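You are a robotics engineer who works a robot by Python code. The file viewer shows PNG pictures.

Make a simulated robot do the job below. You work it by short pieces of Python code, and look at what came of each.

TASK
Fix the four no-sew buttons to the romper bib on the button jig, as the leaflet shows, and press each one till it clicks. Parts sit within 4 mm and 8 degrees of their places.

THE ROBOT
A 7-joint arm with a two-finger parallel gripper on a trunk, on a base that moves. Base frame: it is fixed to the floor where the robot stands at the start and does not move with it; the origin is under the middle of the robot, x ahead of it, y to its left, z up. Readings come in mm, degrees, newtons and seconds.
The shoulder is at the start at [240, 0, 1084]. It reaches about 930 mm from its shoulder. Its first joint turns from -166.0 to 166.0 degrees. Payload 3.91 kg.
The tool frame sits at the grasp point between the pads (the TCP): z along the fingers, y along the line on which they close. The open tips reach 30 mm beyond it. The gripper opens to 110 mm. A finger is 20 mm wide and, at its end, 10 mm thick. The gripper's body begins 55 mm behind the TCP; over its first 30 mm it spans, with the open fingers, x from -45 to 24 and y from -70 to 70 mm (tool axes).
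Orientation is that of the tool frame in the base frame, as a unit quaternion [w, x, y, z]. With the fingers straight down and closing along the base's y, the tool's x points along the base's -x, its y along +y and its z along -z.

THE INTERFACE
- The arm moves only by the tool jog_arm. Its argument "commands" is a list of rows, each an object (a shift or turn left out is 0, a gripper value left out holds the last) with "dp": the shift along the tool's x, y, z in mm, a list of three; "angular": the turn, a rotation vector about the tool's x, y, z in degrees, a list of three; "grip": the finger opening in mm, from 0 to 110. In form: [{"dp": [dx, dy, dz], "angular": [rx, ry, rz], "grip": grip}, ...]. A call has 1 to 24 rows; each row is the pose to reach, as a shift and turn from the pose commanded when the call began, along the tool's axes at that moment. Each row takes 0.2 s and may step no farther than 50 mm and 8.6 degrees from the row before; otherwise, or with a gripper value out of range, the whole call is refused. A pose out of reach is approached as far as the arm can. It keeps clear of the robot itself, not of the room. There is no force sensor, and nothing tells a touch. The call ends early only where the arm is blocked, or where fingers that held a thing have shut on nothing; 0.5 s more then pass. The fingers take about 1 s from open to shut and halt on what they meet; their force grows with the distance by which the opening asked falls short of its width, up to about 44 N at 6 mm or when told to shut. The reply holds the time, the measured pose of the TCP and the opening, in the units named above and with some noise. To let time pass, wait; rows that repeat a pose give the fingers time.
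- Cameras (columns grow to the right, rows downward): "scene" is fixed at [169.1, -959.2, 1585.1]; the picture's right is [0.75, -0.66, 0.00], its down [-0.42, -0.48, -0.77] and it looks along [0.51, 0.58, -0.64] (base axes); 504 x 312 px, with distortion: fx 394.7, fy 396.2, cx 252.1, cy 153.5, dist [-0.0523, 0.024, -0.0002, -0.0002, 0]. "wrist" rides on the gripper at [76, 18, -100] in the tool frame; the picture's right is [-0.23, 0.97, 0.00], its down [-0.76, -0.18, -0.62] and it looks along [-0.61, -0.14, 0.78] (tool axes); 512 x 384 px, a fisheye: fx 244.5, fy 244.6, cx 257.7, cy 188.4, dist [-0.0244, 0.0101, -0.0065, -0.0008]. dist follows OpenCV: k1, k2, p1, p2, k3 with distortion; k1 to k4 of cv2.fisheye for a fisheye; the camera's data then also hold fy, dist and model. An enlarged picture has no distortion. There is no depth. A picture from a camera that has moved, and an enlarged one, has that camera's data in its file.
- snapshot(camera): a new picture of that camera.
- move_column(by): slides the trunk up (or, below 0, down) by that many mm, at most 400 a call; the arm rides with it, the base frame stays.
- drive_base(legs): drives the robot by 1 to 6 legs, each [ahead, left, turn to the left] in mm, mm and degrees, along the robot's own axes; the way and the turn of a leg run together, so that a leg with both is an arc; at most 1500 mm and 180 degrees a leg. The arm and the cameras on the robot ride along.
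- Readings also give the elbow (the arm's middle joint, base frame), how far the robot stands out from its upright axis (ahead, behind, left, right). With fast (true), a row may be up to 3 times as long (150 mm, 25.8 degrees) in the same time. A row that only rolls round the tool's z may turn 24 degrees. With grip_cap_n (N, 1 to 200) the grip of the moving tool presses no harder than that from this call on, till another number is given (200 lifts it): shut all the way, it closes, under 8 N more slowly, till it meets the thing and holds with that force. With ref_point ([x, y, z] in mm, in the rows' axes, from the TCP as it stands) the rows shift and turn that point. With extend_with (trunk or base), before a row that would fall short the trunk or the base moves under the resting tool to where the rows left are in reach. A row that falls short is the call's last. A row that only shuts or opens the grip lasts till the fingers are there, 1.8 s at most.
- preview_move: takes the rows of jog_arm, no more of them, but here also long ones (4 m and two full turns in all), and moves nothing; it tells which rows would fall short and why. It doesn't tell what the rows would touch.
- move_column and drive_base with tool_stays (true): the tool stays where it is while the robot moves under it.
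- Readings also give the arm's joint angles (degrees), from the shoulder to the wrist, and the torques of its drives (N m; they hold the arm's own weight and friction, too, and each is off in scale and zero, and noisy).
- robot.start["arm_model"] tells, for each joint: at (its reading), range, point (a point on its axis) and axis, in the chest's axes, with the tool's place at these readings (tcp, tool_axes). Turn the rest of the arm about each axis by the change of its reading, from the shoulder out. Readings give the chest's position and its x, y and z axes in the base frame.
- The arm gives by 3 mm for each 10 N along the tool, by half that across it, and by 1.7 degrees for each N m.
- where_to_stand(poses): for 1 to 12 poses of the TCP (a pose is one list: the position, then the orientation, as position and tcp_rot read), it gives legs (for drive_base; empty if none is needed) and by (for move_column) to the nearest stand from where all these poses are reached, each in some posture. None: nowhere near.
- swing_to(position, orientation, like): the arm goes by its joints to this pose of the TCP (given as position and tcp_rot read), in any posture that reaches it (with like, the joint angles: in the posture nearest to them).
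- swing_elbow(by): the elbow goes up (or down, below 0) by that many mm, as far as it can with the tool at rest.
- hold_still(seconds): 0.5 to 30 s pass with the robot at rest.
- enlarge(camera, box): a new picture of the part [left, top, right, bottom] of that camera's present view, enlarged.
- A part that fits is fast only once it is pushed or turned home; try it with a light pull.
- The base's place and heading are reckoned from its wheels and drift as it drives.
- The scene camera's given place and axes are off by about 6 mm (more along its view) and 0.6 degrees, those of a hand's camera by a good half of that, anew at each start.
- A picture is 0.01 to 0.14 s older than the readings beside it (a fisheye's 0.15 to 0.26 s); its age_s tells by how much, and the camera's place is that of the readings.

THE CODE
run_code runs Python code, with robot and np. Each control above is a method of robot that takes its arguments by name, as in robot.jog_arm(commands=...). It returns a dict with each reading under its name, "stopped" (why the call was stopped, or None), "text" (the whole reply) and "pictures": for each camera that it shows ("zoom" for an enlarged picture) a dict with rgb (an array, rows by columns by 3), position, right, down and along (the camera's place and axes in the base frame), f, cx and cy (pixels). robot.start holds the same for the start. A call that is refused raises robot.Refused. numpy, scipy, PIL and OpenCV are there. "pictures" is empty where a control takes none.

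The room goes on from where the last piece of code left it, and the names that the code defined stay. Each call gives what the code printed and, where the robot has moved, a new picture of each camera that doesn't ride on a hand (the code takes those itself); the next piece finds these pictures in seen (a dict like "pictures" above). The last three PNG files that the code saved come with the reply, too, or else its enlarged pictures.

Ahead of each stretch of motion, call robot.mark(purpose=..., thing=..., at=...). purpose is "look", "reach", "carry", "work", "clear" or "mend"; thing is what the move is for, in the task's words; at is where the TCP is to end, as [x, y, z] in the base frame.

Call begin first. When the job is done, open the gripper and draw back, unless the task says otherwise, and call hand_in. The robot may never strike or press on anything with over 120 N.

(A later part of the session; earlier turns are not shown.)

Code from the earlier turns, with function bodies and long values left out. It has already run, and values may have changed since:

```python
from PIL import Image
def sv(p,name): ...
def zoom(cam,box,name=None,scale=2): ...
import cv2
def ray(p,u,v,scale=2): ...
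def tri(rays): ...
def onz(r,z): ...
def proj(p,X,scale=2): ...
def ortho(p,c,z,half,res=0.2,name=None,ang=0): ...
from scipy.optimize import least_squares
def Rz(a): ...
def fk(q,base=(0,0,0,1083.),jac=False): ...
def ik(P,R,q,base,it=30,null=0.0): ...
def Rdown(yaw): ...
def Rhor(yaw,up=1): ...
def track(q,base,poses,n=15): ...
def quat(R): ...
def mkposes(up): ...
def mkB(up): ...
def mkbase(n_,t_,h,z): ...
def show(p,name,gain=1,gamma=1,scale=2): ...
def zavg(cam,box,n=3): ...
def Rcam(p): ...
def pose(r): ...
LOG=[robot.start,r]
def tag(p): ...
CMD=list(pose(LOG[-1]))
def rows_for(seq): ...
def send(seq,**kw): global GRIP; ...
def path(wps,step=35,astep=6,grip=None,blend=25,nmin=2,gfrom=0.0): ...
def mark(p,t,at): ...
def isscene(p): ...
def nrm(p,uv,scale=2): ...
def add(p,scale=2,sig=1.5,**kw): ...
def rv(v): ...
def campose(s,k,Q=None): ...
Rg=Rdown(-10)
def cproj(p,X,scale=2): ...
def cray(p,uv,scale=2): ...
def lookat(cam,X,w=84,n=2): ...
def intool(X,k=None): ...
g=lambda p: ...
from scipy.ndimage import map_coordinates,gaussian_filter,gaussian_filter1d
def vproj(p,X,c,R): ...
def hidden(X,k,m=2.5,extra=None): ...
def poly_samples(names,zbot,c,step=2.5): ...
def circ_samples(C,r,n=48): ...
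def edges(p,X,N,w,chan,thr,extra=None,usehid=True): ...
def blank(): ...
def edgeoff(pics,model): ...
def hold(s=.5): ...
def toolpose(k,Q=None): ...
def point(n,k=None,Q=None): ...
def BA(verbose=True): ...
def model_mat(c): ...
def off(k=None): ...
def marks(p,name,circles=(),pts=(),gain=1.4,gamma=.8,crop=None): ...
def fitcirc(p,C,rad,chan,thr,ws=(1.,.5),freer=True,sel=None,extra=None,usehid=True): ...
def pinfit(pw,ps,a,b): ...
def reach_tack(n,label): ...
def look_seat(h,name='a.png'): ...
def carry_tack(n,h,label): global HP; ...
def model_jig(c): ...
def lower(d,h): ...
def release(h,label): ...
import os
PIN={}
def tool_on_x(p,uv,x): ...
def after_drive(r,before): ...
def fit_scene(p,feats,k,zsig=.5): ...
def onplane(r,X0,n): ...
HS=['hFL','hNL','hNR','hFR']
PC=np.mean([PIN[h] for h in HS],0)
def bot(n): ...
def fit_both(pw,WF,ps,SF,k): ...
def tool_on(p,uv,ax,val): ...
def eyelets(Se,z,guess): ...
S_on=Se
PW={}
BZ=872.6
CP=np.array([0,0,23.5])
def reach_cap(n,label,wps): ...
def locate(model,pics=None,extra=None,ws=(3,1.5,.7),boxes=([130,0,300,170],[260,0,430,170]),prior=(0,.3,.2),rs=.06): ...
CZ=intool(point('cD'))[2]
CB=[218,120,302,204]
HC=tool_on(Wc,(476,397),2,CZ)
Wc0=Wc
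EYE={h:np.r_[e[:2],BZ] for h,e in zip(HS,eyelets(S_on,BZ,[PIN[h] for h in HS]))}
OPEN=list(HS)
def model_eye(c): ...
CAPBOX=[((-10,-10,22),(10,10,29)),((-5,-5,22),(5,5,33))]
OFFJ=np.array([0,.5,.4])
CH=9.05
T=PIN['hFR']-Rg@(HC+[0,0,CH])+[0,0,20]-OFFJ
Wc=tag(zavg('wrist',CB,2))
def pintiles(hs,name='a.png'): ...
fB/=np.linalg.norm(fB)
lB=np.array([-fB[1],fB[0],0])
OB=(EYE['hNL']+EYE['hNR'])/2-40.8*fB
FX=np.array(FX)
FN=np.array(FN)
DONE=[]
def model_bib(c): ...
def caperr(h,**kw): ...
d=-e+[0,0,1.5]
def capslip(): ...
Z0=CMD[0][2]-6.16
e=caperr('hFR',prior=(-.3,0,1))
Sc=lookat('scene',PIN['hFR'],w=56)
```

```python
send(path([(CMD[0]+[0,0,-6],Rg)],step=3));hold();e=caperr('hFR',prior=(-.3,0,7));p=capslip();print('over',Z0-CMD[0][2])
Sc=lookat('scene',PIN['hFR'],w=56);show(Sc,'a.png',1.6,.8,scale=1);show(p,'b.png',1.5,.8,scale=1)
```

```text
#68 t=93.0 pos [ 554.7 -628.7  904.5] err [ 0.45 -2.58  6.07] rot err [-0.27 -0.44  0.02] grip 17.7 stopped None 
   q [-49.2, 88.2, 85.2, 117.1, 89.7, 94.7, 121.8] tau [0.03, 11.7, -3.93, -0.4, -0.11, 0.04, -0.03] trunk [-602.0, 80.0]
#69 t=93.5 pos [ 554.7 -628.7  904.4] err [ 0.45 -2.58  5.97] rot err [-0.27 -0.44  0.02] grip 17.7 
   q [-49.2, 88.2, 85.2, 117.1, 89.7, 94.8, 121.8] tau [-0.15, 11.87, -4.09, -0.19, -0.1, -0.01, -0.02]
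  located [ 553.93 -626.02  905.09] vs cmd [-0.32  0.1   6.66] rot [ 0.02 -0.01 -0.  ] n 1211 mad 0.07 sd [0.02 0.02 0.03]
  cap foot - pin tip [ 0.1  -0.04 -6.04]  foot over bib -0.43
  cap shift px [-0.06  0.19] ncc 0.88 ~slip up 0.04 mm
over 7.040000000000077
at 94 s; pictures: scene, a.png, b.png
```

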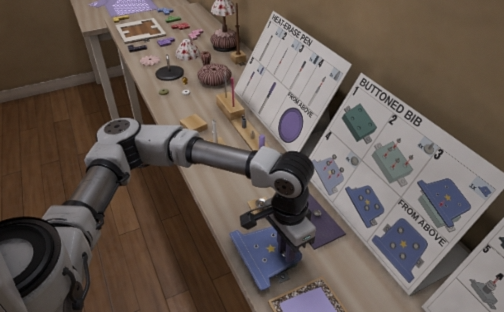

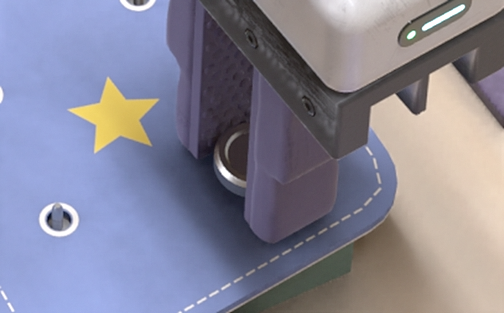

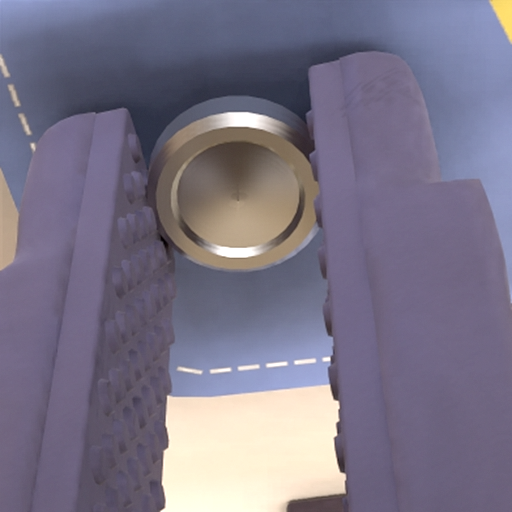

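```python
send(path([(CMD[0]+[0,0,-4],Rg)],step=4));hold();e=caperr('hFR',prior=(-.3,0,10.5));p=capslip();print('over',Z0-CMD[0][2]);blank()
```

```text
#70 t=94.4 pos [ 554.7 -628.6  904.4] err [ 0.45 -2.48  9.97] rot err [-0.29 -0.67  0.13] grip 17.8 stopped None 
   q [-49.2, 88.1, 85.2, 117.1, 89.9, 94.6, 121.8] tau [-0.09, 10.25, -0.67, -0.01, -0.1, 0.06, -0.02] trunk [-602.0, 80.0]
#71 t=94.9 pos [ 554.7 -628.7  904.4] err [ 0.45 -2.58  9.97] rot err [-0.29 -0.67  0.13] grip 17.8 
   q [-49.2, 88.2, 85.2, 117.1, 89.9, 94.6, 121.7] tau [-0.09, 9.87, -0.69, -0.22, -0.12, 0.04, 0.04]
  located [ 553.86 -625.99  905.01] vs cmd [-0.39  0.13 10.58] rot [ 0.01  0.   -0.03] n 1213 mad 0.07 sd [0.02 0.02 0.03]
  cap foot - pin tip [ 0.15 -0.03 -6.11]  foot over bib -0.51
  cap shift px [0.06 0.44] ncc 0.89 ~slip up 0.09 mm
over 11.040000000000077
at 95 s; pictures: scene, z.png
```

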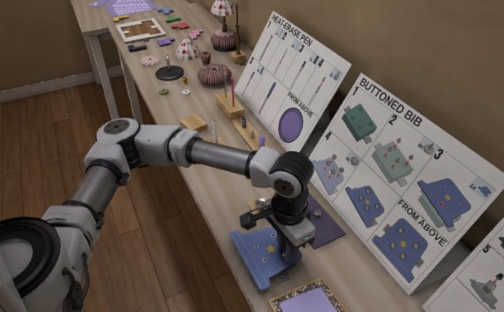

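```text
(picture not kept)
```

```python
SB=[222,210,310,292]
def bibpic(): return tag(zavg('scene',SB,3))
def biblift(p0,p1,spots):
    out={}
    for n,X in spots.items():
        u,v=cproj(p0,X,1);dv=cproj(p0,X+[0,0,1],1)-[u,v];u=int(u);v=int(v)
        a=p0['rgb'][v-11:v+12,u-11:u+12,0];b=p1['rgb'][v-19:v+20,u-19:u+20,0]
        m=cv2.matchTemplate(np.ascontiguousarray(b),np.ascontiguousarray(a),cv2.TM_CCOEFF_NORMED);m=cv2.resize(m,None,fx=16,fy=16,interpolation=cv2.INTER_CUBIC)
        y,x=np.unravel_index(m.argmax(),m.shape);s=np.array([(x+.5)/16-8.5,(y+.5)/16-8.5])
        out[n]=(round(float(s@dv/(dv@dv)),2),round(float(s[0]),1),round(float(m.max()),2))
    print('  bib rise mm (and side px, ncc):',out)
SPOTS={'star':OB+65*fB,'cFR':OB+114*fB-46*lB,'cFL':OB+114*fB+46*lB,'cNR':OB+4*fB-76*lB,'cNL':OB+4*fB+76*lB}
B0=bibpic()
mark('work','first button cap',CMD[0]+[0,0,12.4])
send(path([(CMD[0]+[0,0,12.4],Rg)],step=5));hold();B1=bibpic();biblift(B0,B1,SPOTS);p=capslip()
Image.fromarray(np.vstack([B0['rgb'],B1['rgb']]).astype('u1')).resize((756,939)).save('a.png')
```

```text
#72 t=96.2 pos [ 555.5 -626.9  908.1] err [ 1.25 -0.78  1.27] rot err [-0.02 -0.23  0.02] grip 17.8 stopped None 
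   q [-49.1, 88.5, 84.9, 117.1, 89.2, 95.0, 121.8] tau [-0.21, 15.18, -9.21, -0.49, -0.16, 0.16, -0.03] trunk [-602.0, 80.0]
#73 t=96.7 pos [ 555.6 -626.9  908.1] err [ 1.35 -0.78  1.27] rot err [-0.02 -0.23  0.02] grip 17.8 
   q [-49.1, 88.5, 84.9, 117.0, 89.2, 95.0, 121.8] tau [-0.36, 14.78, -9.23, -0.44, -0.07, 0.07, -0.03]
  bib rise mm (and side px, ncc): {'star': (1.42, -0.2, 1.0), 'cFR': (3.11, 0.2, 1.0), 'cFL': (4.42, 0.8, 1.0), 'cNR': (-0.57, -0.1, 0.98), 'cNL': (-0.6, -0.2, 1.0)}
  cap shift px [0.06 0.44] ncc 0.89 ~slip up 0.09 mm
at 97 s; pictures: scene, a.png
```

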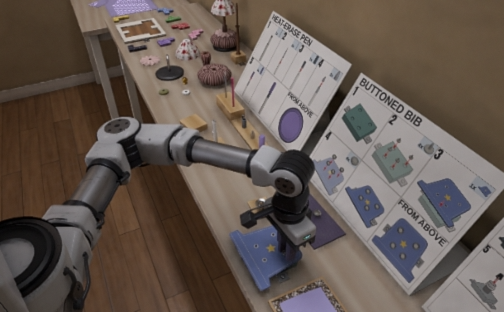

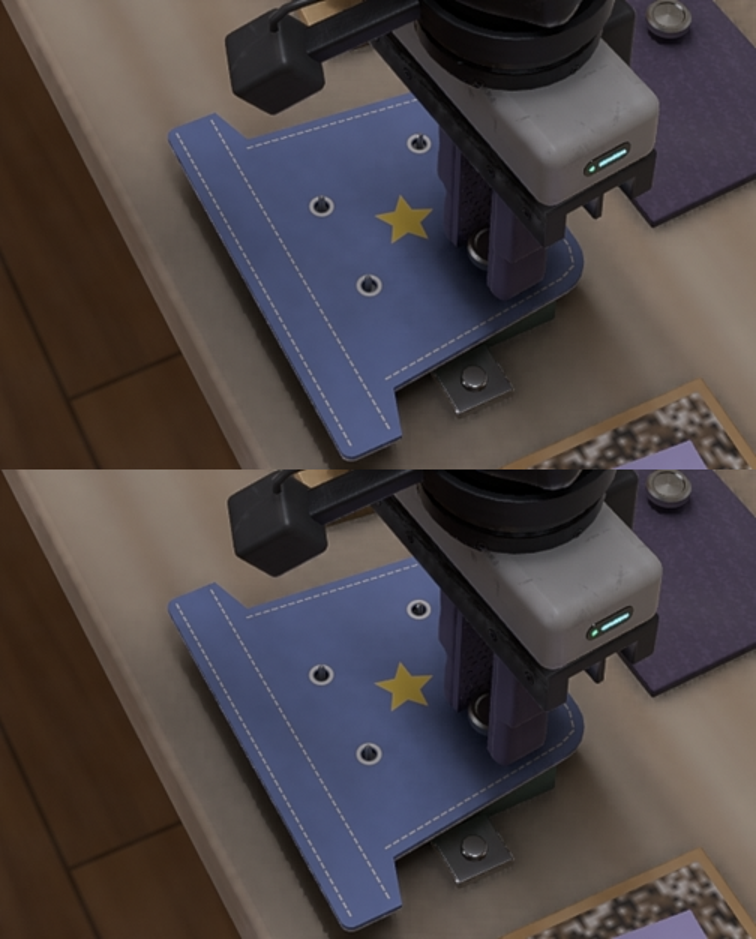

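```python
send([(CMD[0]+[0,0,-1.6],Rg,None),(CMD[0]+[0,0,-2.6],Rg,None)]);hold();biblift(B0,bibpic(),SPOTS);e=caperr('hFR',prior=(-.3,0,.8));blank()
```

```text
#74 t=97.2 pos [ 555.9 -627.6  905.7] err [ 1.65 -1.48  1.47] rot err [-0.02 -0.23  0.02] grip 17.8 stopped None 
   q [-49.2, 88.4, 85.1, 117.1, 89.4, 94.8, 121.8] tau [-0.48, 14.56, -9.23, -0.08, -0.01, 0.02, -0.02] trunk [-602.0, 80.0]
#75 t=97.7 pos [ 555.8 -627.6  905.7] err [ 1.55 -1.48  1.47] rot err [-0.02 -0.23  0.02] grip 17.8 
   q [-49.2, 88.4, 85.1, 117.1, 89.4, 94.8, 121.8] tau [-0.27, 14.83, -9.2, -0.37, -0.1, 0.07, -0.02]
  bib rise mm (and side px, ncc): {'star': (0.26, 0.0, 1.0), 'cFR': (0.38, 0.0, 1.0), 'cFL': (2.32, 0.6, 1.0), 'cNR': (0.09, 0.2, 0.99), 'cNL': (0.09, -0.1, 1.0)}
  located [ 554.2  -626.11  905.36] vs cmd [-0.05  0.    1.13] rot [-0.1   0.02 -0.07] n 1217 mad 0.07 sd [0.02 0.02 0.03]
  cap foot - pin tip [ 0.23 -0.06 -5.77]  foot over bib -0.16
at 98 s; pictures: scene, z.png
```

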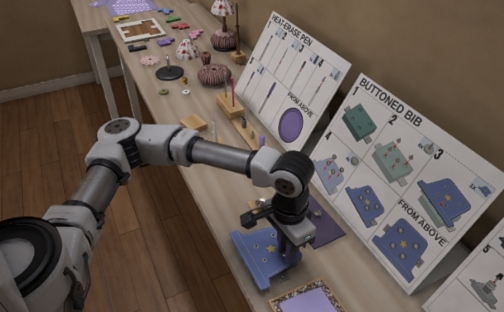

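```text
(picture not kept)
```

```python
DONE.append('hFR')
mark('clear','first button cap',CMD[0]+[0,0,30])
send([(CMD[0]+[0,0,-.2],Rg,29)])
OFFM=np.array([-.2,.8,.5])
def reach_cap(n,label):
    T=point(n)-Rg@CP-OFFM
    mark('reach',label,T)
    send(path([(CMD[0]+[0,0,36],Rg),(T+[0,0,50],Rg),(T,Rg)],step=26,blend=22))
    hold();locate(model_mat,boxes=([70,0,270,200],[240,0,440,200]),prior=OFFM)
    cz=intool(point(n))[2];X=capinhand(cz);print('cap in tool',X,'map',intool(point(n)));return X
def capinhand(cz,name='a.png'):
    p=tag(zavg('wrist',CB,2))
    I=lambda q:np.hypot(*np.gradient(gaussian_filter(np.log(g(q)+8),1.))).astype('f4')
    m=cv2.matchTemplate(I(p)[90:305,140:330],I(Wc0)[120:275,170:300],cv2.TM_CCOEFF_NORMED);m=cv2.resize(m,None,fx=8,fy=8,interpolation=cv2.INTER_CUBIC)
    v,u=np.unravel_index(m.argmax(),m.shape);s=np.array([(u+.5)/8-30.5,(v+.5)/8-30.5])
    X=tool_on(p,np.array([476,397])+2*s,2,cz);P,R=toolpose(p['k']);print('  ncc %.2f'%m.max())
    marks(p,name,[(P+R@(X-[0,0,.6]),8.5,(255,0,0))],[(P+R@X,(255,0,0))],crop=(180,150,780,600));return X
HC=reach_cap('cC','second button cap')
Bn=bibpic();show(Bn,'b.png',1.3,.9,scale=1)
```

```text
#76 t=98.5 pos [ 553.7 -626.2  904.2] err [-0.55 -0.08  0.17] rot err [-0.02 -0.23  0.02] grip 28.7 stopped None 
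   q [-49.3, 88.3, 85.2, 117.3, 89.5, 94.7, 121.8] tau [-0.15, 14.64, -9.29, -0.53, -0.08, 0.05, -0.03] trunk [-602.0, 80.0]
#77 t=101.1 pos [ 702.3 -587.3  887.2] err [ 0.58 -0.9   0.88] rot err [-0.02 -0.23  0.02] grip 28.7 stopped None 
   q [-39.8, 88.5, 87.3, 85.4, 91.7, 92.2, 144.2] tau [-0.57, 18.66, -9.54, -0.34, 0.0, 0.02, 0.01] trunk [-602.0, 80.0]
#78 t=101.6 pos [ 702.4 -587.3  887.3] err [ 0.68 -0.9   0.98] rot err [-0.02 -0.23  0.02] grip 28.7 
   q [-39.8, 88.5, 87.3, 85.4, 91.8, 92.2, 144.2] tau [-0.3, 19.25, -9.63, 0.04, -0.05, 0.07, -0.03]
  located [ 700.56 -586.07  887.14] vs cmd [-1.15  0.33  0.82] rot [-0.01 -0.06  0.13] n 89 mad 0.13 sd [0.16 0.09 0.07]
  ncc 0.85
cap in tool [-1.06  0.18 23.83] map [-0.74  0.62 23.83]
at 102 s; pictures: scene, a.png, b.png
```

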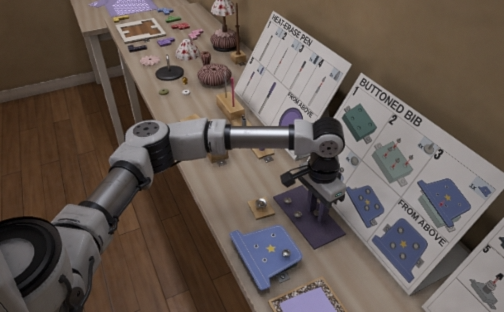

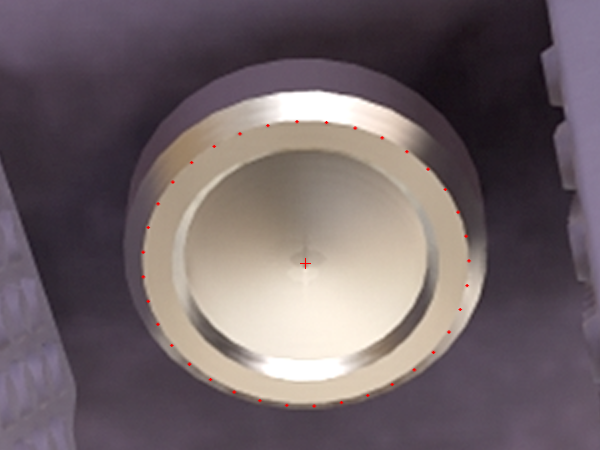

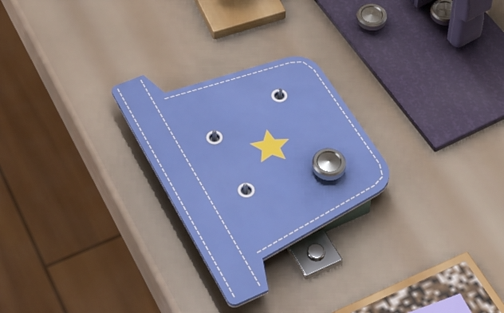

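```python
def carry_cap(h,label):
    global HC
    send([(CMD[0],Rg,0)]);HC[1]=-.1
    T=PIN[h]-Rg@(HC+[0,0,CH])+[0,0,18]-OFFJ
    mark('carry',label,T-[0,0,24])
    send(path([(CMD[0]+[0,0,58],Rg),(T+[0,0,18],Rg),(T,Rg)],step=24,blend=28));hold()
    locate(model_eye,boxes=([130,30,290,190],[260,30,420,190]),extra=CAPBOX,ws=(2.,),prior=OFFJ)
    HC=capinhand(HC[2],'b.png');print('cap in tool',HC)
    e=caperr(h,prior=OFFJ);pintiles(OPEN);return e
OFFJ=np.array([-.3,.1,.6])
e=carry_cap('hNR','second button cap');print(OPEN)
```

```text
#79 t=102.4 pos [ 702.4 -587.3  887.3] err [ 0.68 -0.9   0.98] rot err [-0.02 -0.23  0.02] grip 17.4 stopped None 
   q [-39.8, 88.5, 87.3, 85.4, 91.8, 92.2, 144.2] tau [-0.41, 19.07, -9.63, -0.11, -0.03, 0.06, -0.01] trunk [-602.0, 80.0]
#80 t=105.4 pos [ 510.5 -604.5  927.6] err [ 0.2  -1.03 -0.88] rot err [-0.02 -0.23  0.02] grip 17.4 stopped None 
   q [-55.8, 89.5, 82.2, 125.9, 86.0, 96.3, 119.4] tau [-0.53, 13.87, -8.95, -0.75, -0.03, 0.0, 0.01] trunk [-602.0, 80.0]
#81 t=105.9 pos [ 510.7 -604.6  927.9] err [ 0.4  -1.13 -0.58] rot err [-0.02 -0.23  0.02] grip 17.4 
   q [-55.8, 89.5, 82.2, 125.9, 86.0, 96.3, 119.4] tau [-0.16, 14.11, -8.81, -0.84, -0.06, 0.05, -0.02]
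  located [ 509.13 -602.85  929.03] vs cmd [-1.17  0.62  0.55] rot [ 0.    0.01 -0.09] n 89 mad 0.13 sd [0.1  0.07 0.22]
  ncc 0.75
cap in tool [-1.18 -0.08 23.83]
  located [ 509.21 -602.79  928.86] vs cmd [-1.09  0.68  0.38] rot [-0.06 -0.01 -0.09] n 843 mad 0.10 sd [0.03 0.04 0.04]
  cap foot - pin tip [-0.53  0.54 17.78]  foot over bib 23.39
['hFL', 'hNL', 'hNR']
at 106 s; pictures: scene, b.png, a.png
```

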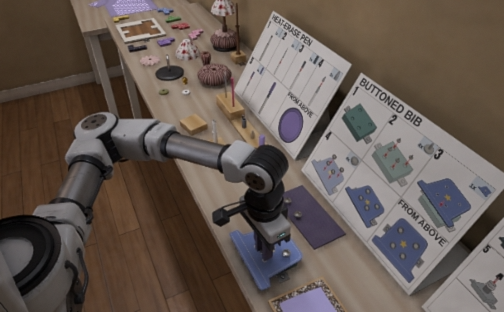

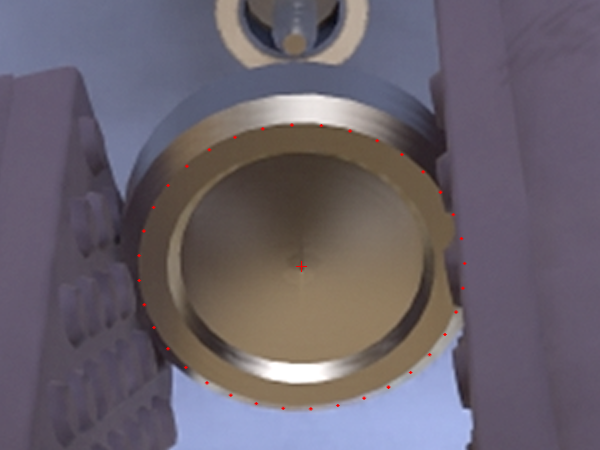

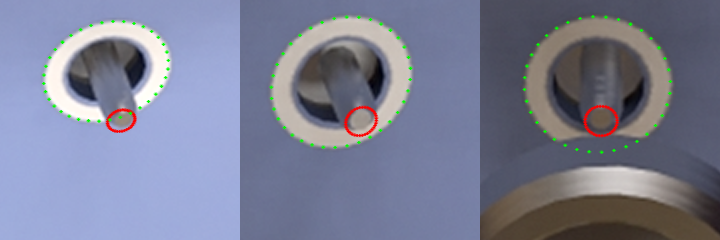

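```python
def press(h,label,e):
    global ZH,B0
    d=-e+[0,0,1.8];OPEN.remove(h);pr=off()
    send(path([(CMD[0]+d*[1,1,.5],Rg),(CMD[0]+d,Rg)],step=8));hold();e=caperr(h,prior=pr)
    if np.hypot(*e[:2])>.7: print('off centre');return e
    pr=off();ZH=CMD[0][2]-(e[2]+6.1)
    A=CMD[0]+[-e[0],-e[1],-.5];B=np.r_[A[:2],ZH];C=np.r_[A[:2],ZH-10.3]
    mark('work',label,B)
    send([(A,Rg,None)]+[(A+(B-A)*s,Rg,None) for s in (.25,.6,1)]+[(B+(C-B)*s,Rg,None) for s in (.3,.6,.85,1)]);hold()
    e=caperr(h,prior=pr+[0,0,10]);print('cap in tool',capinhand(HC[2],'b.png'),'was',HC);B0=bibpic();return e
e=press('hNR','second button cap',e+[.08,0,0])
```

```text
#82 t=107.2 pos [ 511.1 -605.5  914. ] err [ 0.35 -1.49  1.5 ] rot err [-0.02 -0.23  0.02] grip 17.4 stopped None 
   q [-55.8, 88.0, 84.0, 126.0, 88.3, 95.8, 119.5] tau [-0.48, 13.41, -8.53, -0.52, 0.04, 0.0, 0.02] trunk [-602.0, 80.0]
#83 t=107.7 pos [ 511.2 -605.5  913.7] err [ 0.45 -1.49  1.2 ] rot err [-0.02 -0.23  0.02] grip 17.4 
   q [-55.8, 88.0, 84.0, 126.0, 88.3, 95.8, 119.5] tau [-0.2, 13.74, -8.81, -0.55, -0.08, 0.06, -0.02]
  located [ 510.38 -603.46  912.8 ] vs cmd [-0.36  0.55  0.3 ] rot [-0.07 -0.04 -0.09] n 753 mad 0.08 sd [0.02 0.03 0.04]
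  cap foot - pin tip [ 0.66 -0.14  1.73]  foot over bib 7.33
#84 t=109.4 pos [ 510.5 -605.7  905.5] err [ 0.41 -1.83 11.13] rot err [-0.29 -0.67  0.02] grip 17.4 stopped None 
   q [-55.9, 87.4, 85.2, 126.2, 89.7, 95.0, 119.4] tau [0.0, 9.43, -0.19, -0.19, 0.05, -0.23, -0.06] trunk [-602.0, 80.0]
#85 t=109.9 pos [ 511.  -606.1  903.5] err [ 0.91 -2.23  9.13] rot err [-0.29 -0.67  0.02] grip 17.4 
   q [-55.9, 87.4, 85.3, 126.2, 89.8, 94.9, 119.4] tau [0.12, 9.53, -0.54, -0.44, -0.07, -0.19, -0.01]
  located [ 509.68 -603.78  904.7 ] vs cmd [-0.41  0.09 10.33] rot [ 0.03 -0.02 -0.07] n 690 mad 0.08 sd [0.02 0.03 0.04]
  cap foot - pin tip [ 0.19 -0.55 -6.37]  foot over bib -0.76
  ncc 0.81
cap in tool [-1.52 -0.16 23.83] was [-1.18 -0.08 23.83]
at 110 s; pictures: scene, b.png
```

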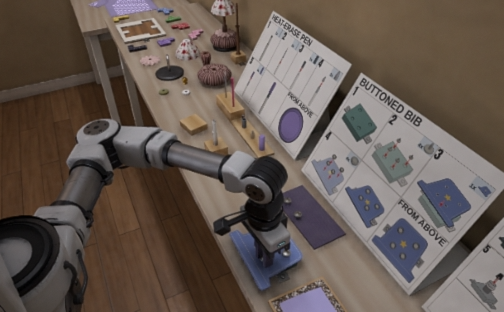

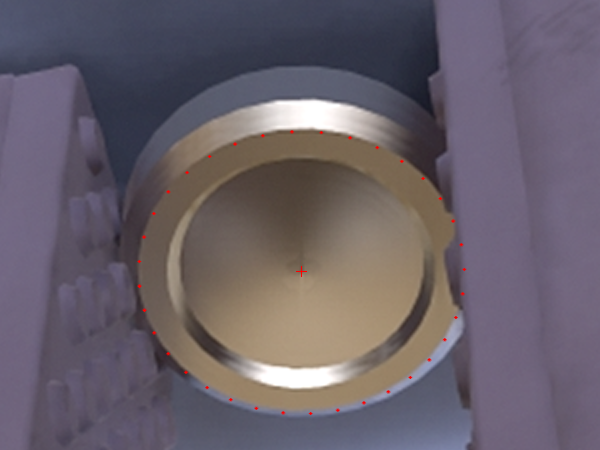

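```python
SPOTS={'cFR':OB+114*fB-46*lB,'cNR':OB+4*fB-76*lB,'cNL':OB+4*fB+76*lB,'wR':OB+27*fB-60*lB,'wL':OB+27*fB+60*lB,'star':OB+65*fB}
def pull(up=.6):
    global ZT
    ZT=toolpose(len(LOG)-1)[0][2]
    send(path([(np.r_[CMD[0][:2],ZT+up],Rg)],step=5));hold();B1=bibpic();biblift(B0,B1,SPOTS)
    Image.fromarray(np.hstack([B0['rgb'],B1['rgb']]).astype('u1')).save('a.png')
pull()
```

```text
#86 t=111.1 pos [ 510.2 -606.5  905.4] err [ 0.11 -2.63  0.1 ] rot err [-0.13 -0.22  0.02] grip 17.5 stopped None 
   q [-55.8, 87.6, 85.0, 126.1, 89.2, 95.1, 119.4] tau [-0.14, 14.01, -8.92, -0.7, -0.12, 0.13, -0.03] trunk [-602.0, 80.0]
#87 t=111.6 pos [ 510.1 -606.4  905.4] err [ 0.01 -2.53  0.1 ] rot err [-0.13 -0.22  0.02] grip 17.5 
   q [-55.8, 87.6, 85.0, 126.1, 89.2, 95.2, 119.4] tau [-0.37, 13.69, -8.86, -0.36, -0.05, 0.05, -0.03]
  bib rise mm (and side px, ncc): {'cFR': (0.21, 0.0, 0.99), 'cNR': (1.28, -0.0, 0.98), 'cNL': (1.49, -0.2, 0.97), 'wR': (1.1, 0.1, 0.99), 'wL': (0.96, 0.2, 1.0), 'star': (2.3, 1.5, 1.0)}
at 112 s; pictures: scene, a.png
```

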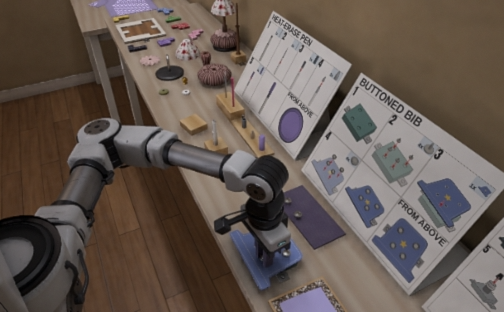

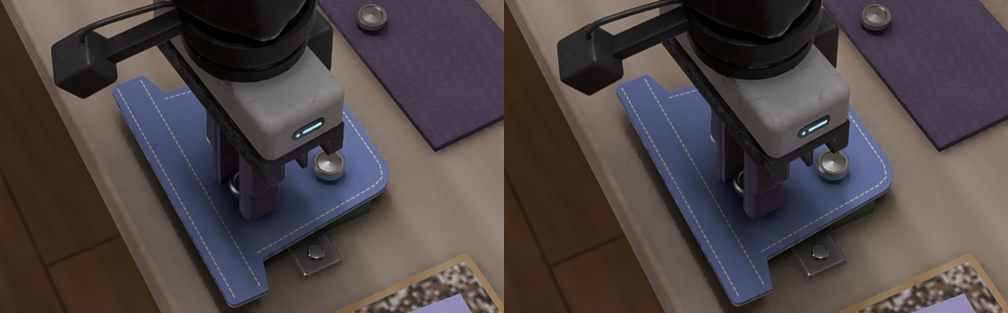

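```python
SPOTS.pop('star');print('against the free state:');biblift(Bn,bibpic(),SPOTS)
def letgo(h,label,down):
    DONE.append(h);mark('clear',label,CMD[0]+[0,0,30]);A=CMD[0]-[0,0,down]
    send([(A,Rg,None),(A,Rg,28)])
letgo('hNR','second button cap',1.0)
OFFM=np.array([-.7,.6,.7])
HC=reach_cap('cB','third button cap')
Bn2=bibpic();biblift(Bn,Bn2,SPOTS);show(Bn2,'b.png',1.3,.9,scale=1)
```

```text
against the free state:
  bib rise mm (and side px, ncc): {'cFR': (0.15, 0.1, 1.0), 'cNR': (1.11, 0.0, 0.97), 'cNL': (-3.45, 2.7, 0.7), 'wR': (0.92, 0.2, 0.92), 'wL': (0.78, 0.2, 0.97)}
#88 t=112.3 pos [ 510.5 -605.4  905.2] err [ 0.41 -1.53  0.9 ] rot err [-0.13 -0.22  0.02] grip 28.5 stopped None 
   q [-56.0, 87.6, 85.1, 126.3, 89.3, 95.1, 119.4] tau [-0.32, 13.49, -8.74, -0.29, -0.05, 0.06, -0.02] trunk [-602.0, 80.0]
#89 t=115.2 pos [ 665.7 -559.7  886.7] err [ 1.15 -2.26  0.58] rot err [-0.13 -0.22  0.02] grip 28.5 stopped None 
   q [-47.2, 87.4, 86.7, 94.8, 92.4, 93.2, 142.3] tau [-0.21, 18.28, -9.91, 0.34, -0.1, 0.11, -0.06] trunk [-602.0, 80.0]
#90 t=115.7 pos [ 665.6 -559.8  886.9] err [ 1.05 -2.36  0.78] rot err [-0.13 -0.22  0.02] grip 28.5 
   q [-47.2, 87.4, 86.7, 94.8, 92.4, 93.2, 142.3] tau [-0.35, 17.96, -9.68, -0.16, -0.05, 0.07, -0.02]
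  located [ 663.59 -557.9   886.82] vs cmd [-0.95 -0.46  0.7 ] rot [-0.   -0.01  0.07] n 45 mad 0.07 sd [1.95 0.48 0.09]
  ncc 0.90
cap in tool [ 0.09  0.58 23.5 ] map [ 0.03  1.13 23.5 ]
  bib rise mm (and side px, ncc): {'cFR': (-0.79, -1.2, 0.98), 'cNR': (0.19, -2.3, 0.99), 'cNL': (0.69, -0.3, 0.99), 'wR': (-0.08, -2.0, 1.0), 'wL': (0.57, -0.4, 0.97)}
at 116 s; pictures: scene, a.png, b.png
```

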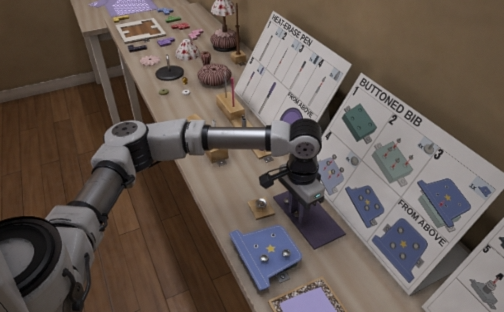

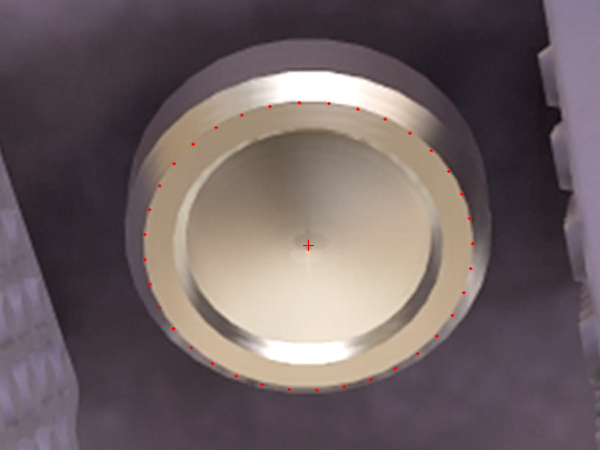

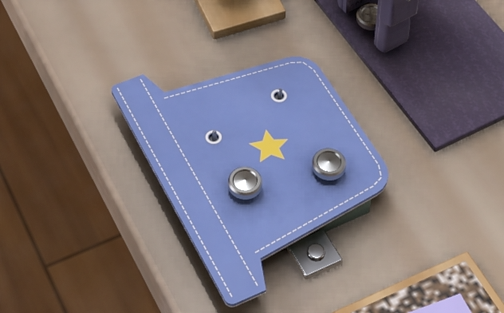

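```python
def bibfit(p,free=False):
    c,R=campose(True,None);C0=OB+65*fB
    m=np.ones(len(FX),bool)
    for h in DONE:
        s=(PIN[h][2]+2-c[2])/(BZ-c[2]);m&=np.linalg.norm((c+(FX-c)*s-PIN[h])[:,:2],axis=1)>13
    X0=np.vstack([FX[m]]+[circ_samples(EYE[h],4.66,40)[0] for h in OPEN]);N0=np.vstack([FN[m]]+[circ_samples(EYE[h],4.66,40)[1] for h in OPEN])
    mv=lambda X,e:(X-C0)@Rz(e[2]).T+C0+[e[0],e[1],0]
    e=np.zeros(3)
    for w in (1.5,.8,.6):
        i,uv=edges(p,mv(X0,e),N0,w,(1,0,0),15)
        def res(e):
            X=mv(X0[i],e);a=vproj(p,X,c,R);t=vproj(p,X+np.cross(N0[i],[0,0,.5]),c,R)-a;t/=np.linalg.norm(t,axis=1)[:,None]
            return ((uv-a)[:,0]*t[:,1]-(uv-a)[:,1]*t[:,0])/.5
        s=least_squares(res,e,loss='cauchy');e=s.x
    print('bib shift',e,'n',len(i),'mad px %.2f'%(.5*np.median(abs(s.fun))));return e,mv
e1,_=bibfit(S_on);bibfit(Bn);e2,mv=bibfit(Bn2)
Sz=lookat('scene',PC,w=60,n=3);marks(Sz,'a.png',[],[(PIN[h],(255,0,0)) for h in OPEN]+[(np.r_[PIN[h][:2],881.3],(255,0,0)) for h in DONE])
```

```text
bib shift [-0.04 -0.05 -0.03] n 1028 mad px 0.21
bib shift [0.06 0.19 0.06] n 1062 mad px 0.31
bib shift [-0.36  0.53 -0.39] n 1059 mad px 0.31
at 116 s; pictures: a.png
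```

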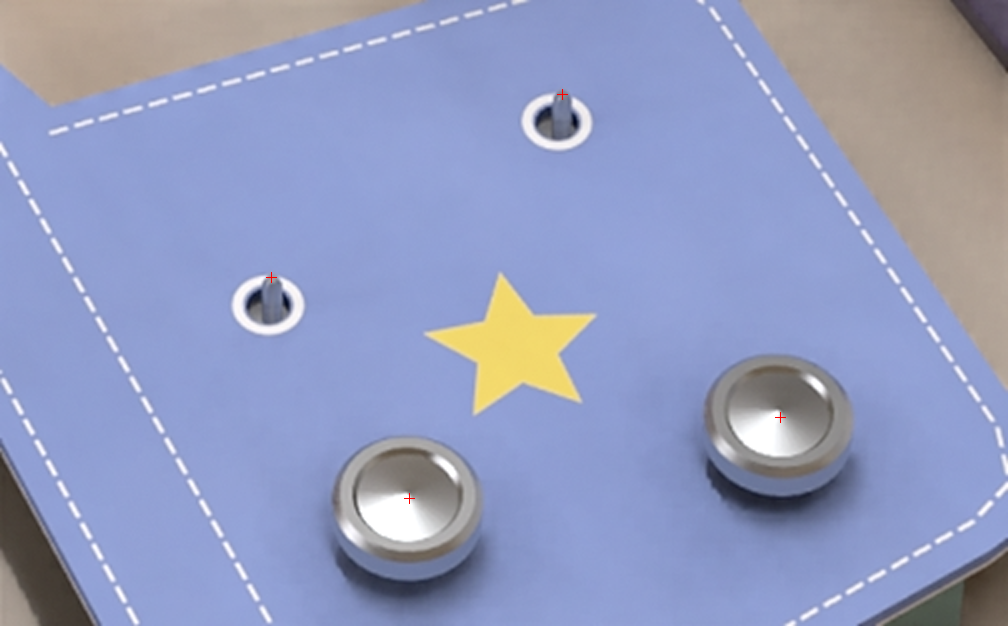

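```python
def bibmove(e,mv):
    global FX,FN,OB,fB,lB
    FX=mv(FX,e);FN=FN@Rz(e[2]).T
    for h in HS: EYE[h]=mv(EYE[h],e)
    OB=mv(OB,e);fB=Rz(e[2])@fB;lB=Rz(e[2])@lB
bibmove(e2-e1,mv)
OFFJ=np.array([-.5,.4,.5])
e=carry_cap('hNL','third button cap');print(OPEN)
```

```text
#91 t=116.4 pos [ 665.6 -559.8  886.9] err [ 1.05 -2.36  0.78] rot err [-0.13 -0.22  0.02] grip 17.7 stopped None 
   q [-47.2, 87.4, 86.7, 94.8, 92.4, 93.2, 142.3] tau [-0.35, 17.71, -9.75, -0.03, -0.05, 0.07, -0.02] trunk [-602.0, 80.0]
#92 t=118.9 pos [ 524.  -568.   928.8] err [ 1.06 -2.46  0.54] rot err [-0.25 -0.21  0.02] grip 17.7 stopped None 
   q [-60.3, 88.8, 81.9, 124.1, 86.6, 97.1, 125.8] tau [-1.01, 13.68, -8.71, -0.44, 0.02, 0.0, -0.03] trunk [-602.0, 80.0]
#93 t=119.4 pos [ 523.8 -567.7  928.8] err [ 0.86 -2.16  0.54] rot err [-0.13 -0.22  0.02] grip 17.7 
   q [-60.4, 88.8, 81.8, 124.1, 86.6, 97.1, 125.8] tau [-0.25, 14.28, -8.91, -0.86, -0.05, 0.09, -0.01]
  located [ 521.66 -565.24  929.26] vs cmd [-1.28  0.3   1.  ] rot [-0.  0.  0.] n 17 mad 0.04 sd [0.98 0.44 2.51]
  ncc 0.67
cap in tool [-0.27 -0.09 23.5 ]
  located [ 521.89 -565.33  928.68] vs cmd [-1.04  0.22  0.42] rot [-0.03 -0.01 -0.02] n 767 mad 0.09 sd [0.04 0.04 0.04]
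  cap foot - pin tip [-0.06 -0.33 17.92]  foot over bib 23.53
['hFL', 'hNL']
at 119 s; pictures: scene, b.png, a.png
```

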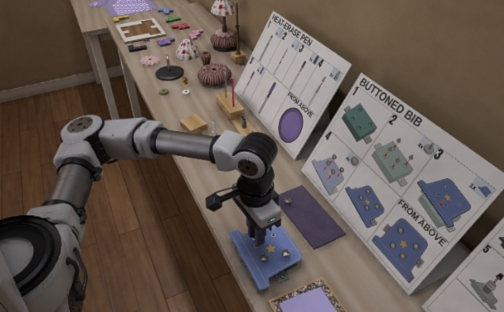

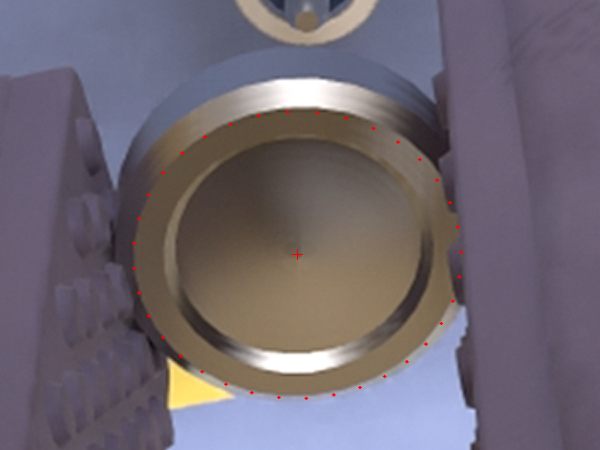

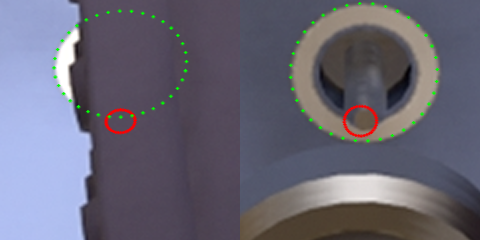

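```python
def setpin(h,uv):
    X=onz(cray(PW[h],np.add(uv,PW[h]['o'])),PIN[h][2]);print(h,X-PIN[h]);PIN[h]=X
    P,R=toolpose(len(LOG)-1);return P+R@(HC+[0,0,CH])-PIN[h]
HC[0]+=.15
e=setpin('hNL',(125.5,118.5));print(e)
e=press('hNL','third button cap',e+[.4,0,0])
```

```text
hNL [0.   0.37 0.  ]
[-0.21 -0.67 17.92]
#94 t=120.7 pos [ 522.4 -566.5  911.6] err [-0.34 -1.63 -0.54] rot err [-0.13 -0.22  0.02] grip 17.7 stopped None 
   q [-60.6, 87.7, 83.9, 124.3, 88.7, 96.0, 126.1] tau [-0.45, 13.76, -8.8, -0.23, 0.02, -0.01, -0.06] trunk [-602.0, 80.0]
#95 t=121.2 pos [ 522.4 -566.6  911.7] err [-0.34 -1.73 -0.44] rot err [-0.13 -0.22  0.02] grip 17.7 
   q [-60.6, 87.7, 83.9, 124.3, 88.6, 96.0, 126.1] tau [-0.29, 14.32, -8.95, -0.49, -0.07, 0.06, -0.03]
  located [ 522.35 -564.68  912.46] vs cmd [-0.39  0.19  0.32] rot [-0.02 -0.03 -0.04] n 690 mad 0.09 sd [0.03 0.03 0.04]
  cap foot - pin tip [ 0.27 -0.03  1.7 ]  foot over bib 7.31
#96 t=123.0 pos [ 524.  -566.9  903.4] err [ 1.52 -2.05  9.37] rot err [-0.3  -0.78  0.13] grip 17.6 stopped None 
   q [-60.8, 87.1, 85.2, 124.5, 90.2, 95.0, 126.0] tau [-0.94, 9.02, 0.34, 0.15, -0.14, 0.24, 0.03] trunk [-602.0, 80.0]
#97 t=123.5 pos [ 524.  -566.9  903.2] err [ 1.52 -2.05  9.17] rot err [-0.3  -0.78  0.13] grip 17.6 
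   q [-60.9, 87.0, 85.2, 124.6, 90.2, 95.0, 126.0] tau [-0.73, 9.67, -0.04, -0.04, -0.32, 0.44, 0.08]
  located [ 522.18 -565.11  903.72] vs cmd [-0.3  -0.26  9.68] rot [-0.05 -0.03  0.01] n 664 mad 0.08 sd [0.02 0.02 0.03]
  cap foot - pin tip [ 0.4  -0.56 -7.04]  foot over bib -1.43
  ncc 0.84
cap in tool [-0.83 -0.25 23.5 ] was [-0.12 -0.09 23.5 ]
at 124 s; pictures: scene, b.png
```

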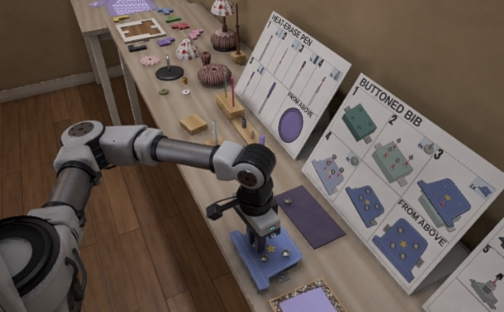

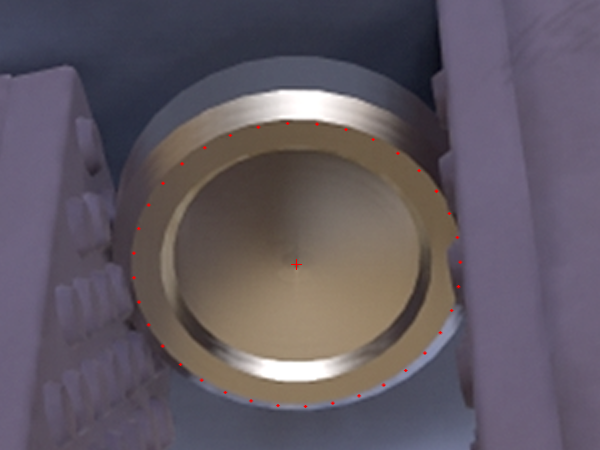

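```python
pull(.9);print('against the free state:');biblift(Bn2,bibpic(),SPOTS)
```

```text
#98 t=124.8 pos [ 522.6 -566.6  904.2] err [ 0.12 -1.75 -0.42] rot err [-0.14 -0.33  0.02] grip 17.6 stopped None 
   q [-60.8, 87.4, 84.9, 124.5, 89.5, 95.3, 126.1] tau [0.01, 14.42, -9.03, -0.69, -0.12, 0.11, -0.06] trunk [-602.0, 80.0]
#99 t=125.3 pos [ 522.7 -566.6  904.3] err [ 0.22 -1.75 -0.32] rot err [-0.14 -0.33  0.02] grip 17.6 
   q [-60.8, 87.4, 85.0, 124.5, 89.5, 95.3, 126.1] tau [-0.3, 13.87, -8.85, -0.19, -0.03, 0.04, -0.03]
  bib rise mm (and side px, ncc): {'cFR': (-0.04, 0.5, 0.98), 'cNR': (-0.33, 0.2, 0.99), 'cNL': (1.93, 0.2, 0.99), 'wR': (-0.14, 0.3, 1.0), 'wL': (1.59, 0.4, 0.99)}
against the free state:
  bib rise mm (and side px, ncc): {'cFR': (-0.1, 0.4, 0.98), 'cNR': (-0.39, 0.2, 0.98), 'cNL': (1.81, 0.3, 0.97), 'wR': (-0.2, 0.3, 1.0), 'wL': (1.47, 0.3, 0.86)}
at 125 s; pictures: scene, a.png
```

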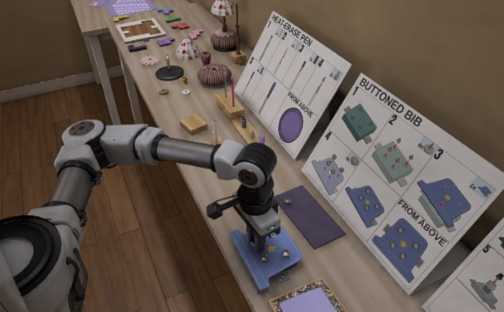

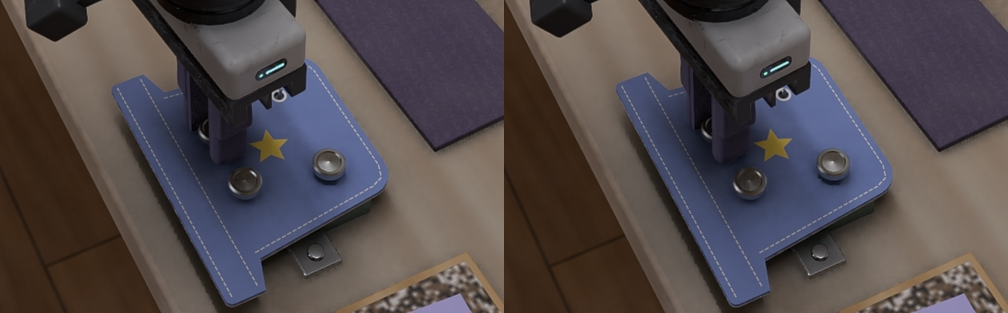

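```python
letgo('hNL','third button cap',1.0)
OFFM=np.array([-.8,.1,.7])
HC=reach_cap('cA','fourth button cap')
Bn3=bibpic();e3,mv=bibfit(Bn3);show(Bn3,'b.png',1.3,.9,scale=1)
```

```text
#100 t=126.2 pos [ 522.3 -566.   904.3] err [-0.18 -1.15  0.68] rot err [-0.14 -0.33  0.02] grip 28.0 stopped None 
   q [-60.8, 87.3, 85.1, 124.5, 89.6, 95.3, 126.1] tau [-0.34, 13.94, -8.79, -0.37, -0.05, 0.06, -0.02] trunk [-602.0, 80.0]
#101 t=129.0 pos [ 679.4 -510.7  886.9] err [ 0.66 -1.68  0.78] rot err [-0.14 -0.33  0.02] grip 28.0 stopped None 
   q [-50.3, 87.2, 86.6, 90.9, 92.8, 93.1, 149.3] tau [-0.56, 17.77, -9.29, 0.21, 0.04, -0.03, -0.03] trunk [-602.0, 80.0]
#102 t=129.5 pos [ 679.3 -510.7  886.5] err [ 0.56 -1.68  0.38] rot err [-0.14 -0.33  0.02] grip 28.0 
   q [-50.3, 87.2, 86.6, 90.9, 92.8, 93.1, 149.3] tau [-0.24, 18.6, -9.72, 0.1, -0.07, 0.07, -0.02]
  located [ 677.74 -509.79  886.58] vs cmd [-1.01 -0.77  0.46] rot [-0.   -0.    0.04] n 20 mad 0.09 sd [1.95 0.47 0.18]
  ncc 0.89
cap in tool [-0.15  0.   23.25] map [ 0.09  0.93 23.25]
bib shift [ 0.09 -0.25 -0.06] n 1023 mad px 0.32
at 130 s; pictures: scene, a.png, b.png
```

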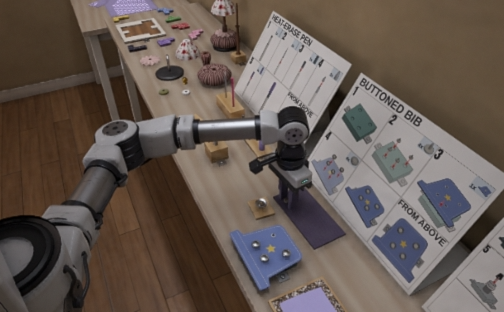

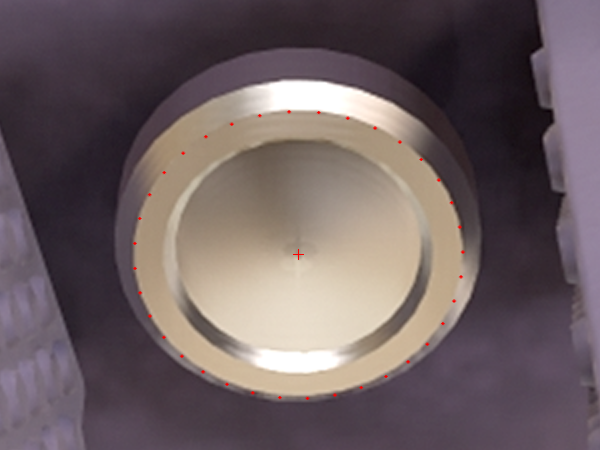

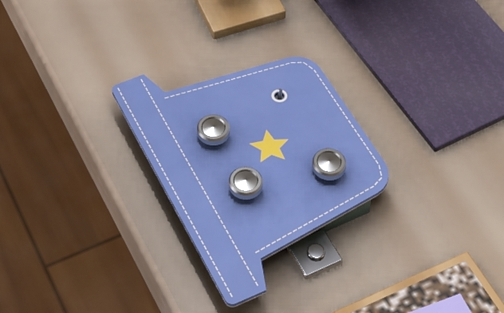

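```python
bibmove(e3-e1,mv)
OFFJ=np.array([-.5,.2,.5])
e=carry_cap('hFL','fourth button cap');print(OPEN)
```

```text
#103 t=130.3 pos [ 679.3 -510.7  886.5] err [ 0.56 -1.68  0.38] rot err [-0.14 -0.33  0.02] grip 17.4 stopped None 
   q [-50.3, 87.2, 86.6, 90.9, 92.8, 93.1, 149.3] tau [-0.39, 18.15, -9.75, 0.05, -0.04, 0.05, -0.02] trunk [-602.0, 80.0]
#104 t=132.8 pos [ 571.  -570.1  927.2] err [-0.55 -0.95 -0.81] rot err [-0.26 -0.32  0.02] grip 17.4 stopped None 
   q [-55.4, 88.6, 82.8, 114.6, 88.4, 96.8, 130.5] tau [-0.39, 15.01, -9.17, -0.14, 0.04, 0.02, -0.05] trunk [-602.0, 80.0]
#105 t=133.3 pos [ 570.8 -570.2  927.1] err [-0.75 -1.05 -0.91] rot err [-0.14 -0.33  0.02] grip 17.4 
   q [-55.4, 88.6, 82.8, 114.7, 88.4, 96.8, 130.4] tau [-0.25, 15.25, -9.29, -0.56, -0.07, 0.06, 0.0]
  located [ 570.32 -568.86  928.67] vs cmd [-1.23  0.29  0.66] rot [-0.  0.  0.] n 16 mad 0.05 sd [1.03 0.47 2.61]
  ncc 0.80
cap in tool [-0.39 -0.12 23.25]
  located [ 570.77 -568.92  927.83] vs cmd [-0.77  0.23 -0.18] rot [-0.04  0.07 -0.04] n 1206 mad 0.08 sd [0.03 0.03 0.03]
  cap foot - pin tip [ 0.11 -0.13 17.32]  foot over bib 22.93
['hFL']
at 133 s; pictures: scene, b.png, a.png
```

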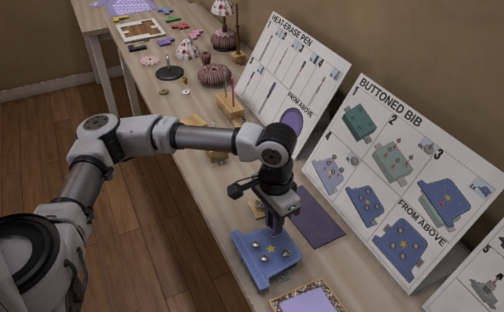

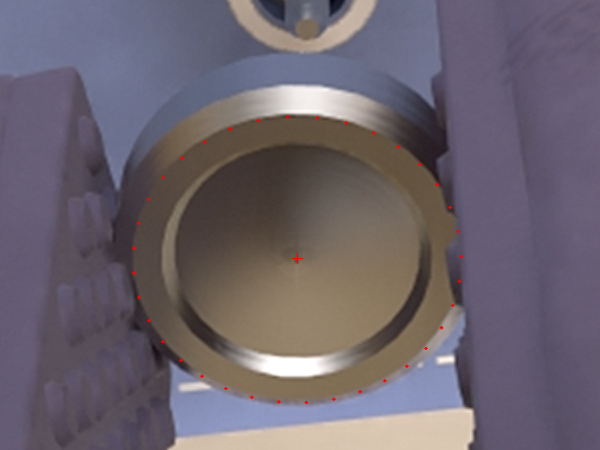

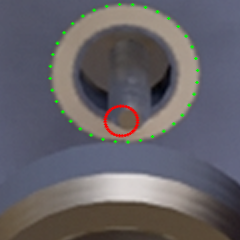

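```python
e=setpin('hFL',(128,119));print(e)
e=press('hFL','fourth button cap',e+[.3,0,0])
```

```text
hFL [0.08 0.44 0.  ]
[ 0.03 -0.58 17.32]
#106 t=134.6 pos [ 571.5 -569.3  911.9] err [ 0.29 -0.72 -0.59] rot err [-0.14 -0.33  0.02] grip 17.4 stopped None 
   q [-55.7, 87.6, 84.4, 114.9, 89.9, 95.7, 130.7] tau [-0.47, 15.15, -9.06, -0.01, 0.03, -0.01, -0.06] trunk [-606.0, 76.0]
#107 t=135.1 pos [ 571.4 -569.3  911.8] err [ 0.19 -0.72 -0.69] rot err [-0.14 -0.33  0.02] grip 17.4 
   q [-55.7, 87.6, 84.5, 114.9, 90.0, 95.7, 130.7] tau [-0.35, 15.16, -9.46, -0.29, -0.06, 0.07, -0.02]
  located [ 570.87 -567.56  912.8 ] vs cmd [-0.34  1.02  0.31] rot [-0.04  0.06 -0.04] n 1127 mad 0.08 sd [0.02 0.02 0.03]
  cap foot - pin tip [0.14 0.78 2.29]  foot over bib 7.90
off centre
at 135 s; pictures: scene, 549_zoom.png, 550_zoom.png
```

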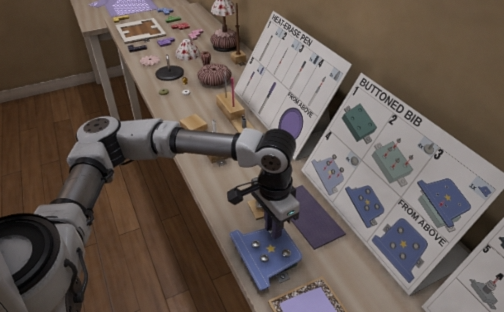

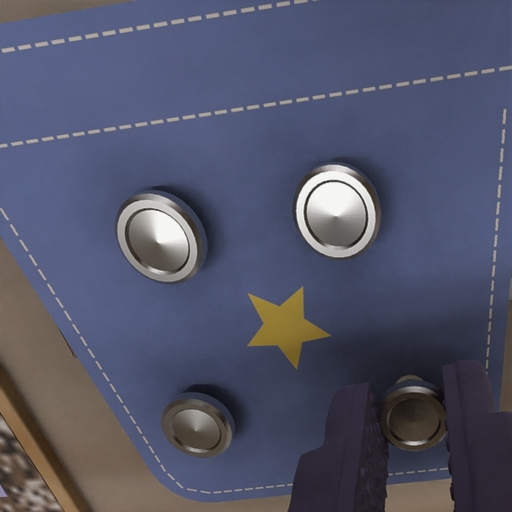

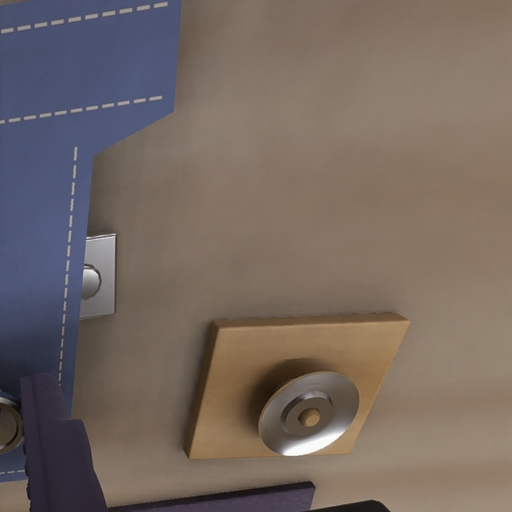

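```python
h='hFL';d=np.array([-.15,-.65,-1.2])
send([(CMD[0]+d*[1,1,.5],Rg,None),(CMD[0]+d,Rg,None)]);hold();e=caperr(h,prior=(-.3,.8,.3))
if np.hypot(*e[:2])<.6:
    pr=off();ZH=CMD[0][2]-(e[2]+6.1)
    A=CMD[0]+[-e[0],-e[1],-.5];B=np.r_[A[:2],ZH];C=np.r_[A[:2],ZH-10.3]
    mark('work','fourth button cap',B)
    send([(A,Rg,None)]+[(A+(B-A)*s,Rg,None) for s in (.25,.6,1)]+[(B+(C-B)*s,Rg,None) for s in (.3,.6,.85,1)]);hold()
    e=caperr(h,prior=pr+[0,0,10]);print('cap in tool',capinhand(HC[2],'b.png'),'was',HC);B0=bibpic()
else: blank()
```

```text
#108 t=135.6 pos [ 570.5 -571.2  912.8] err [-0.56 -1.97  1.51] rot err [-0.14 -0.33  0.02] grip 17.4 stopped None 
   q [-55.7, 87.6, 84.6, 115.0, 90.1, 95.6, 130.5] tau [-0.34, 14.66, -9.25, -0.23, 0.01, -0.02, -0.02] trunk [-606.0, 76.0]
#109 t=136.1 pos [ 570.5 -571.2  912.8] err [-0.56 -1.97  1.51] rot err [-0.14 -0.33  0.02] grip 17.4 
   q [-55.7, 87.6, 84.6, 115.0, 90.1, 95.6, 130.5] tau [-0.31, 15.19, -9.37, -0.3, -0.05, 0.04, -0.02]
  located [ 570.21 -568.35  911.76] vs cmd [-0.85  0.88  0.47] rot [-0.05  0.06 -0.04] n 1143 mad 0.08 sd [0.02 0.02 0.03]
  cap foot - pin tip [-0.52 -0.01  1.25]  foot over bib 6.86
#110 t=137.9 pos [ 572.9 -570.8  904.3] err [ 1.32 -1.58 10.66] rot err [-0.16 -0.56 -0.1 ] grip 17.4 stopped None 
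   q [-55.6, 87.0, 85.6, 114.9, 91.2, 94.8, 130.7] tau [-0.25, 9.69, -0.52, -0.25, 0.12, -0.18, -0.06] trunk [-606.0, 76.0]
#111 t=138.4 pos [ 572.9 -570.8  904.3] err [ 1.32 -1.58 10.66] rot err [-0.16 -0.56 -0.1 ] grip 17.4 
   q [-55.6, 87.0, 85.6, 114.9, 91.2, 94.8, 130.6] tau [-0.15, 9.87, -0.63, -0.47, -0.04, -0.05, -0.06]
  located [ 571.12 -569.02  904.08] vs cmd [-0.46  0.2  10.44] rot [-0.07 -0.06  0.06] n 1031 mad 0.08 sd [0.02 0.02 0.03]
  cap foot - pin tip [ 0.59 -0.7  -6.43]  foot over bib -0.82
  ncc 0.86
cap in tool [-0.46 -0.14 23.25] was [-0.39 -0.12 23.25]
at 138 s; pictures: scene, b.png
```

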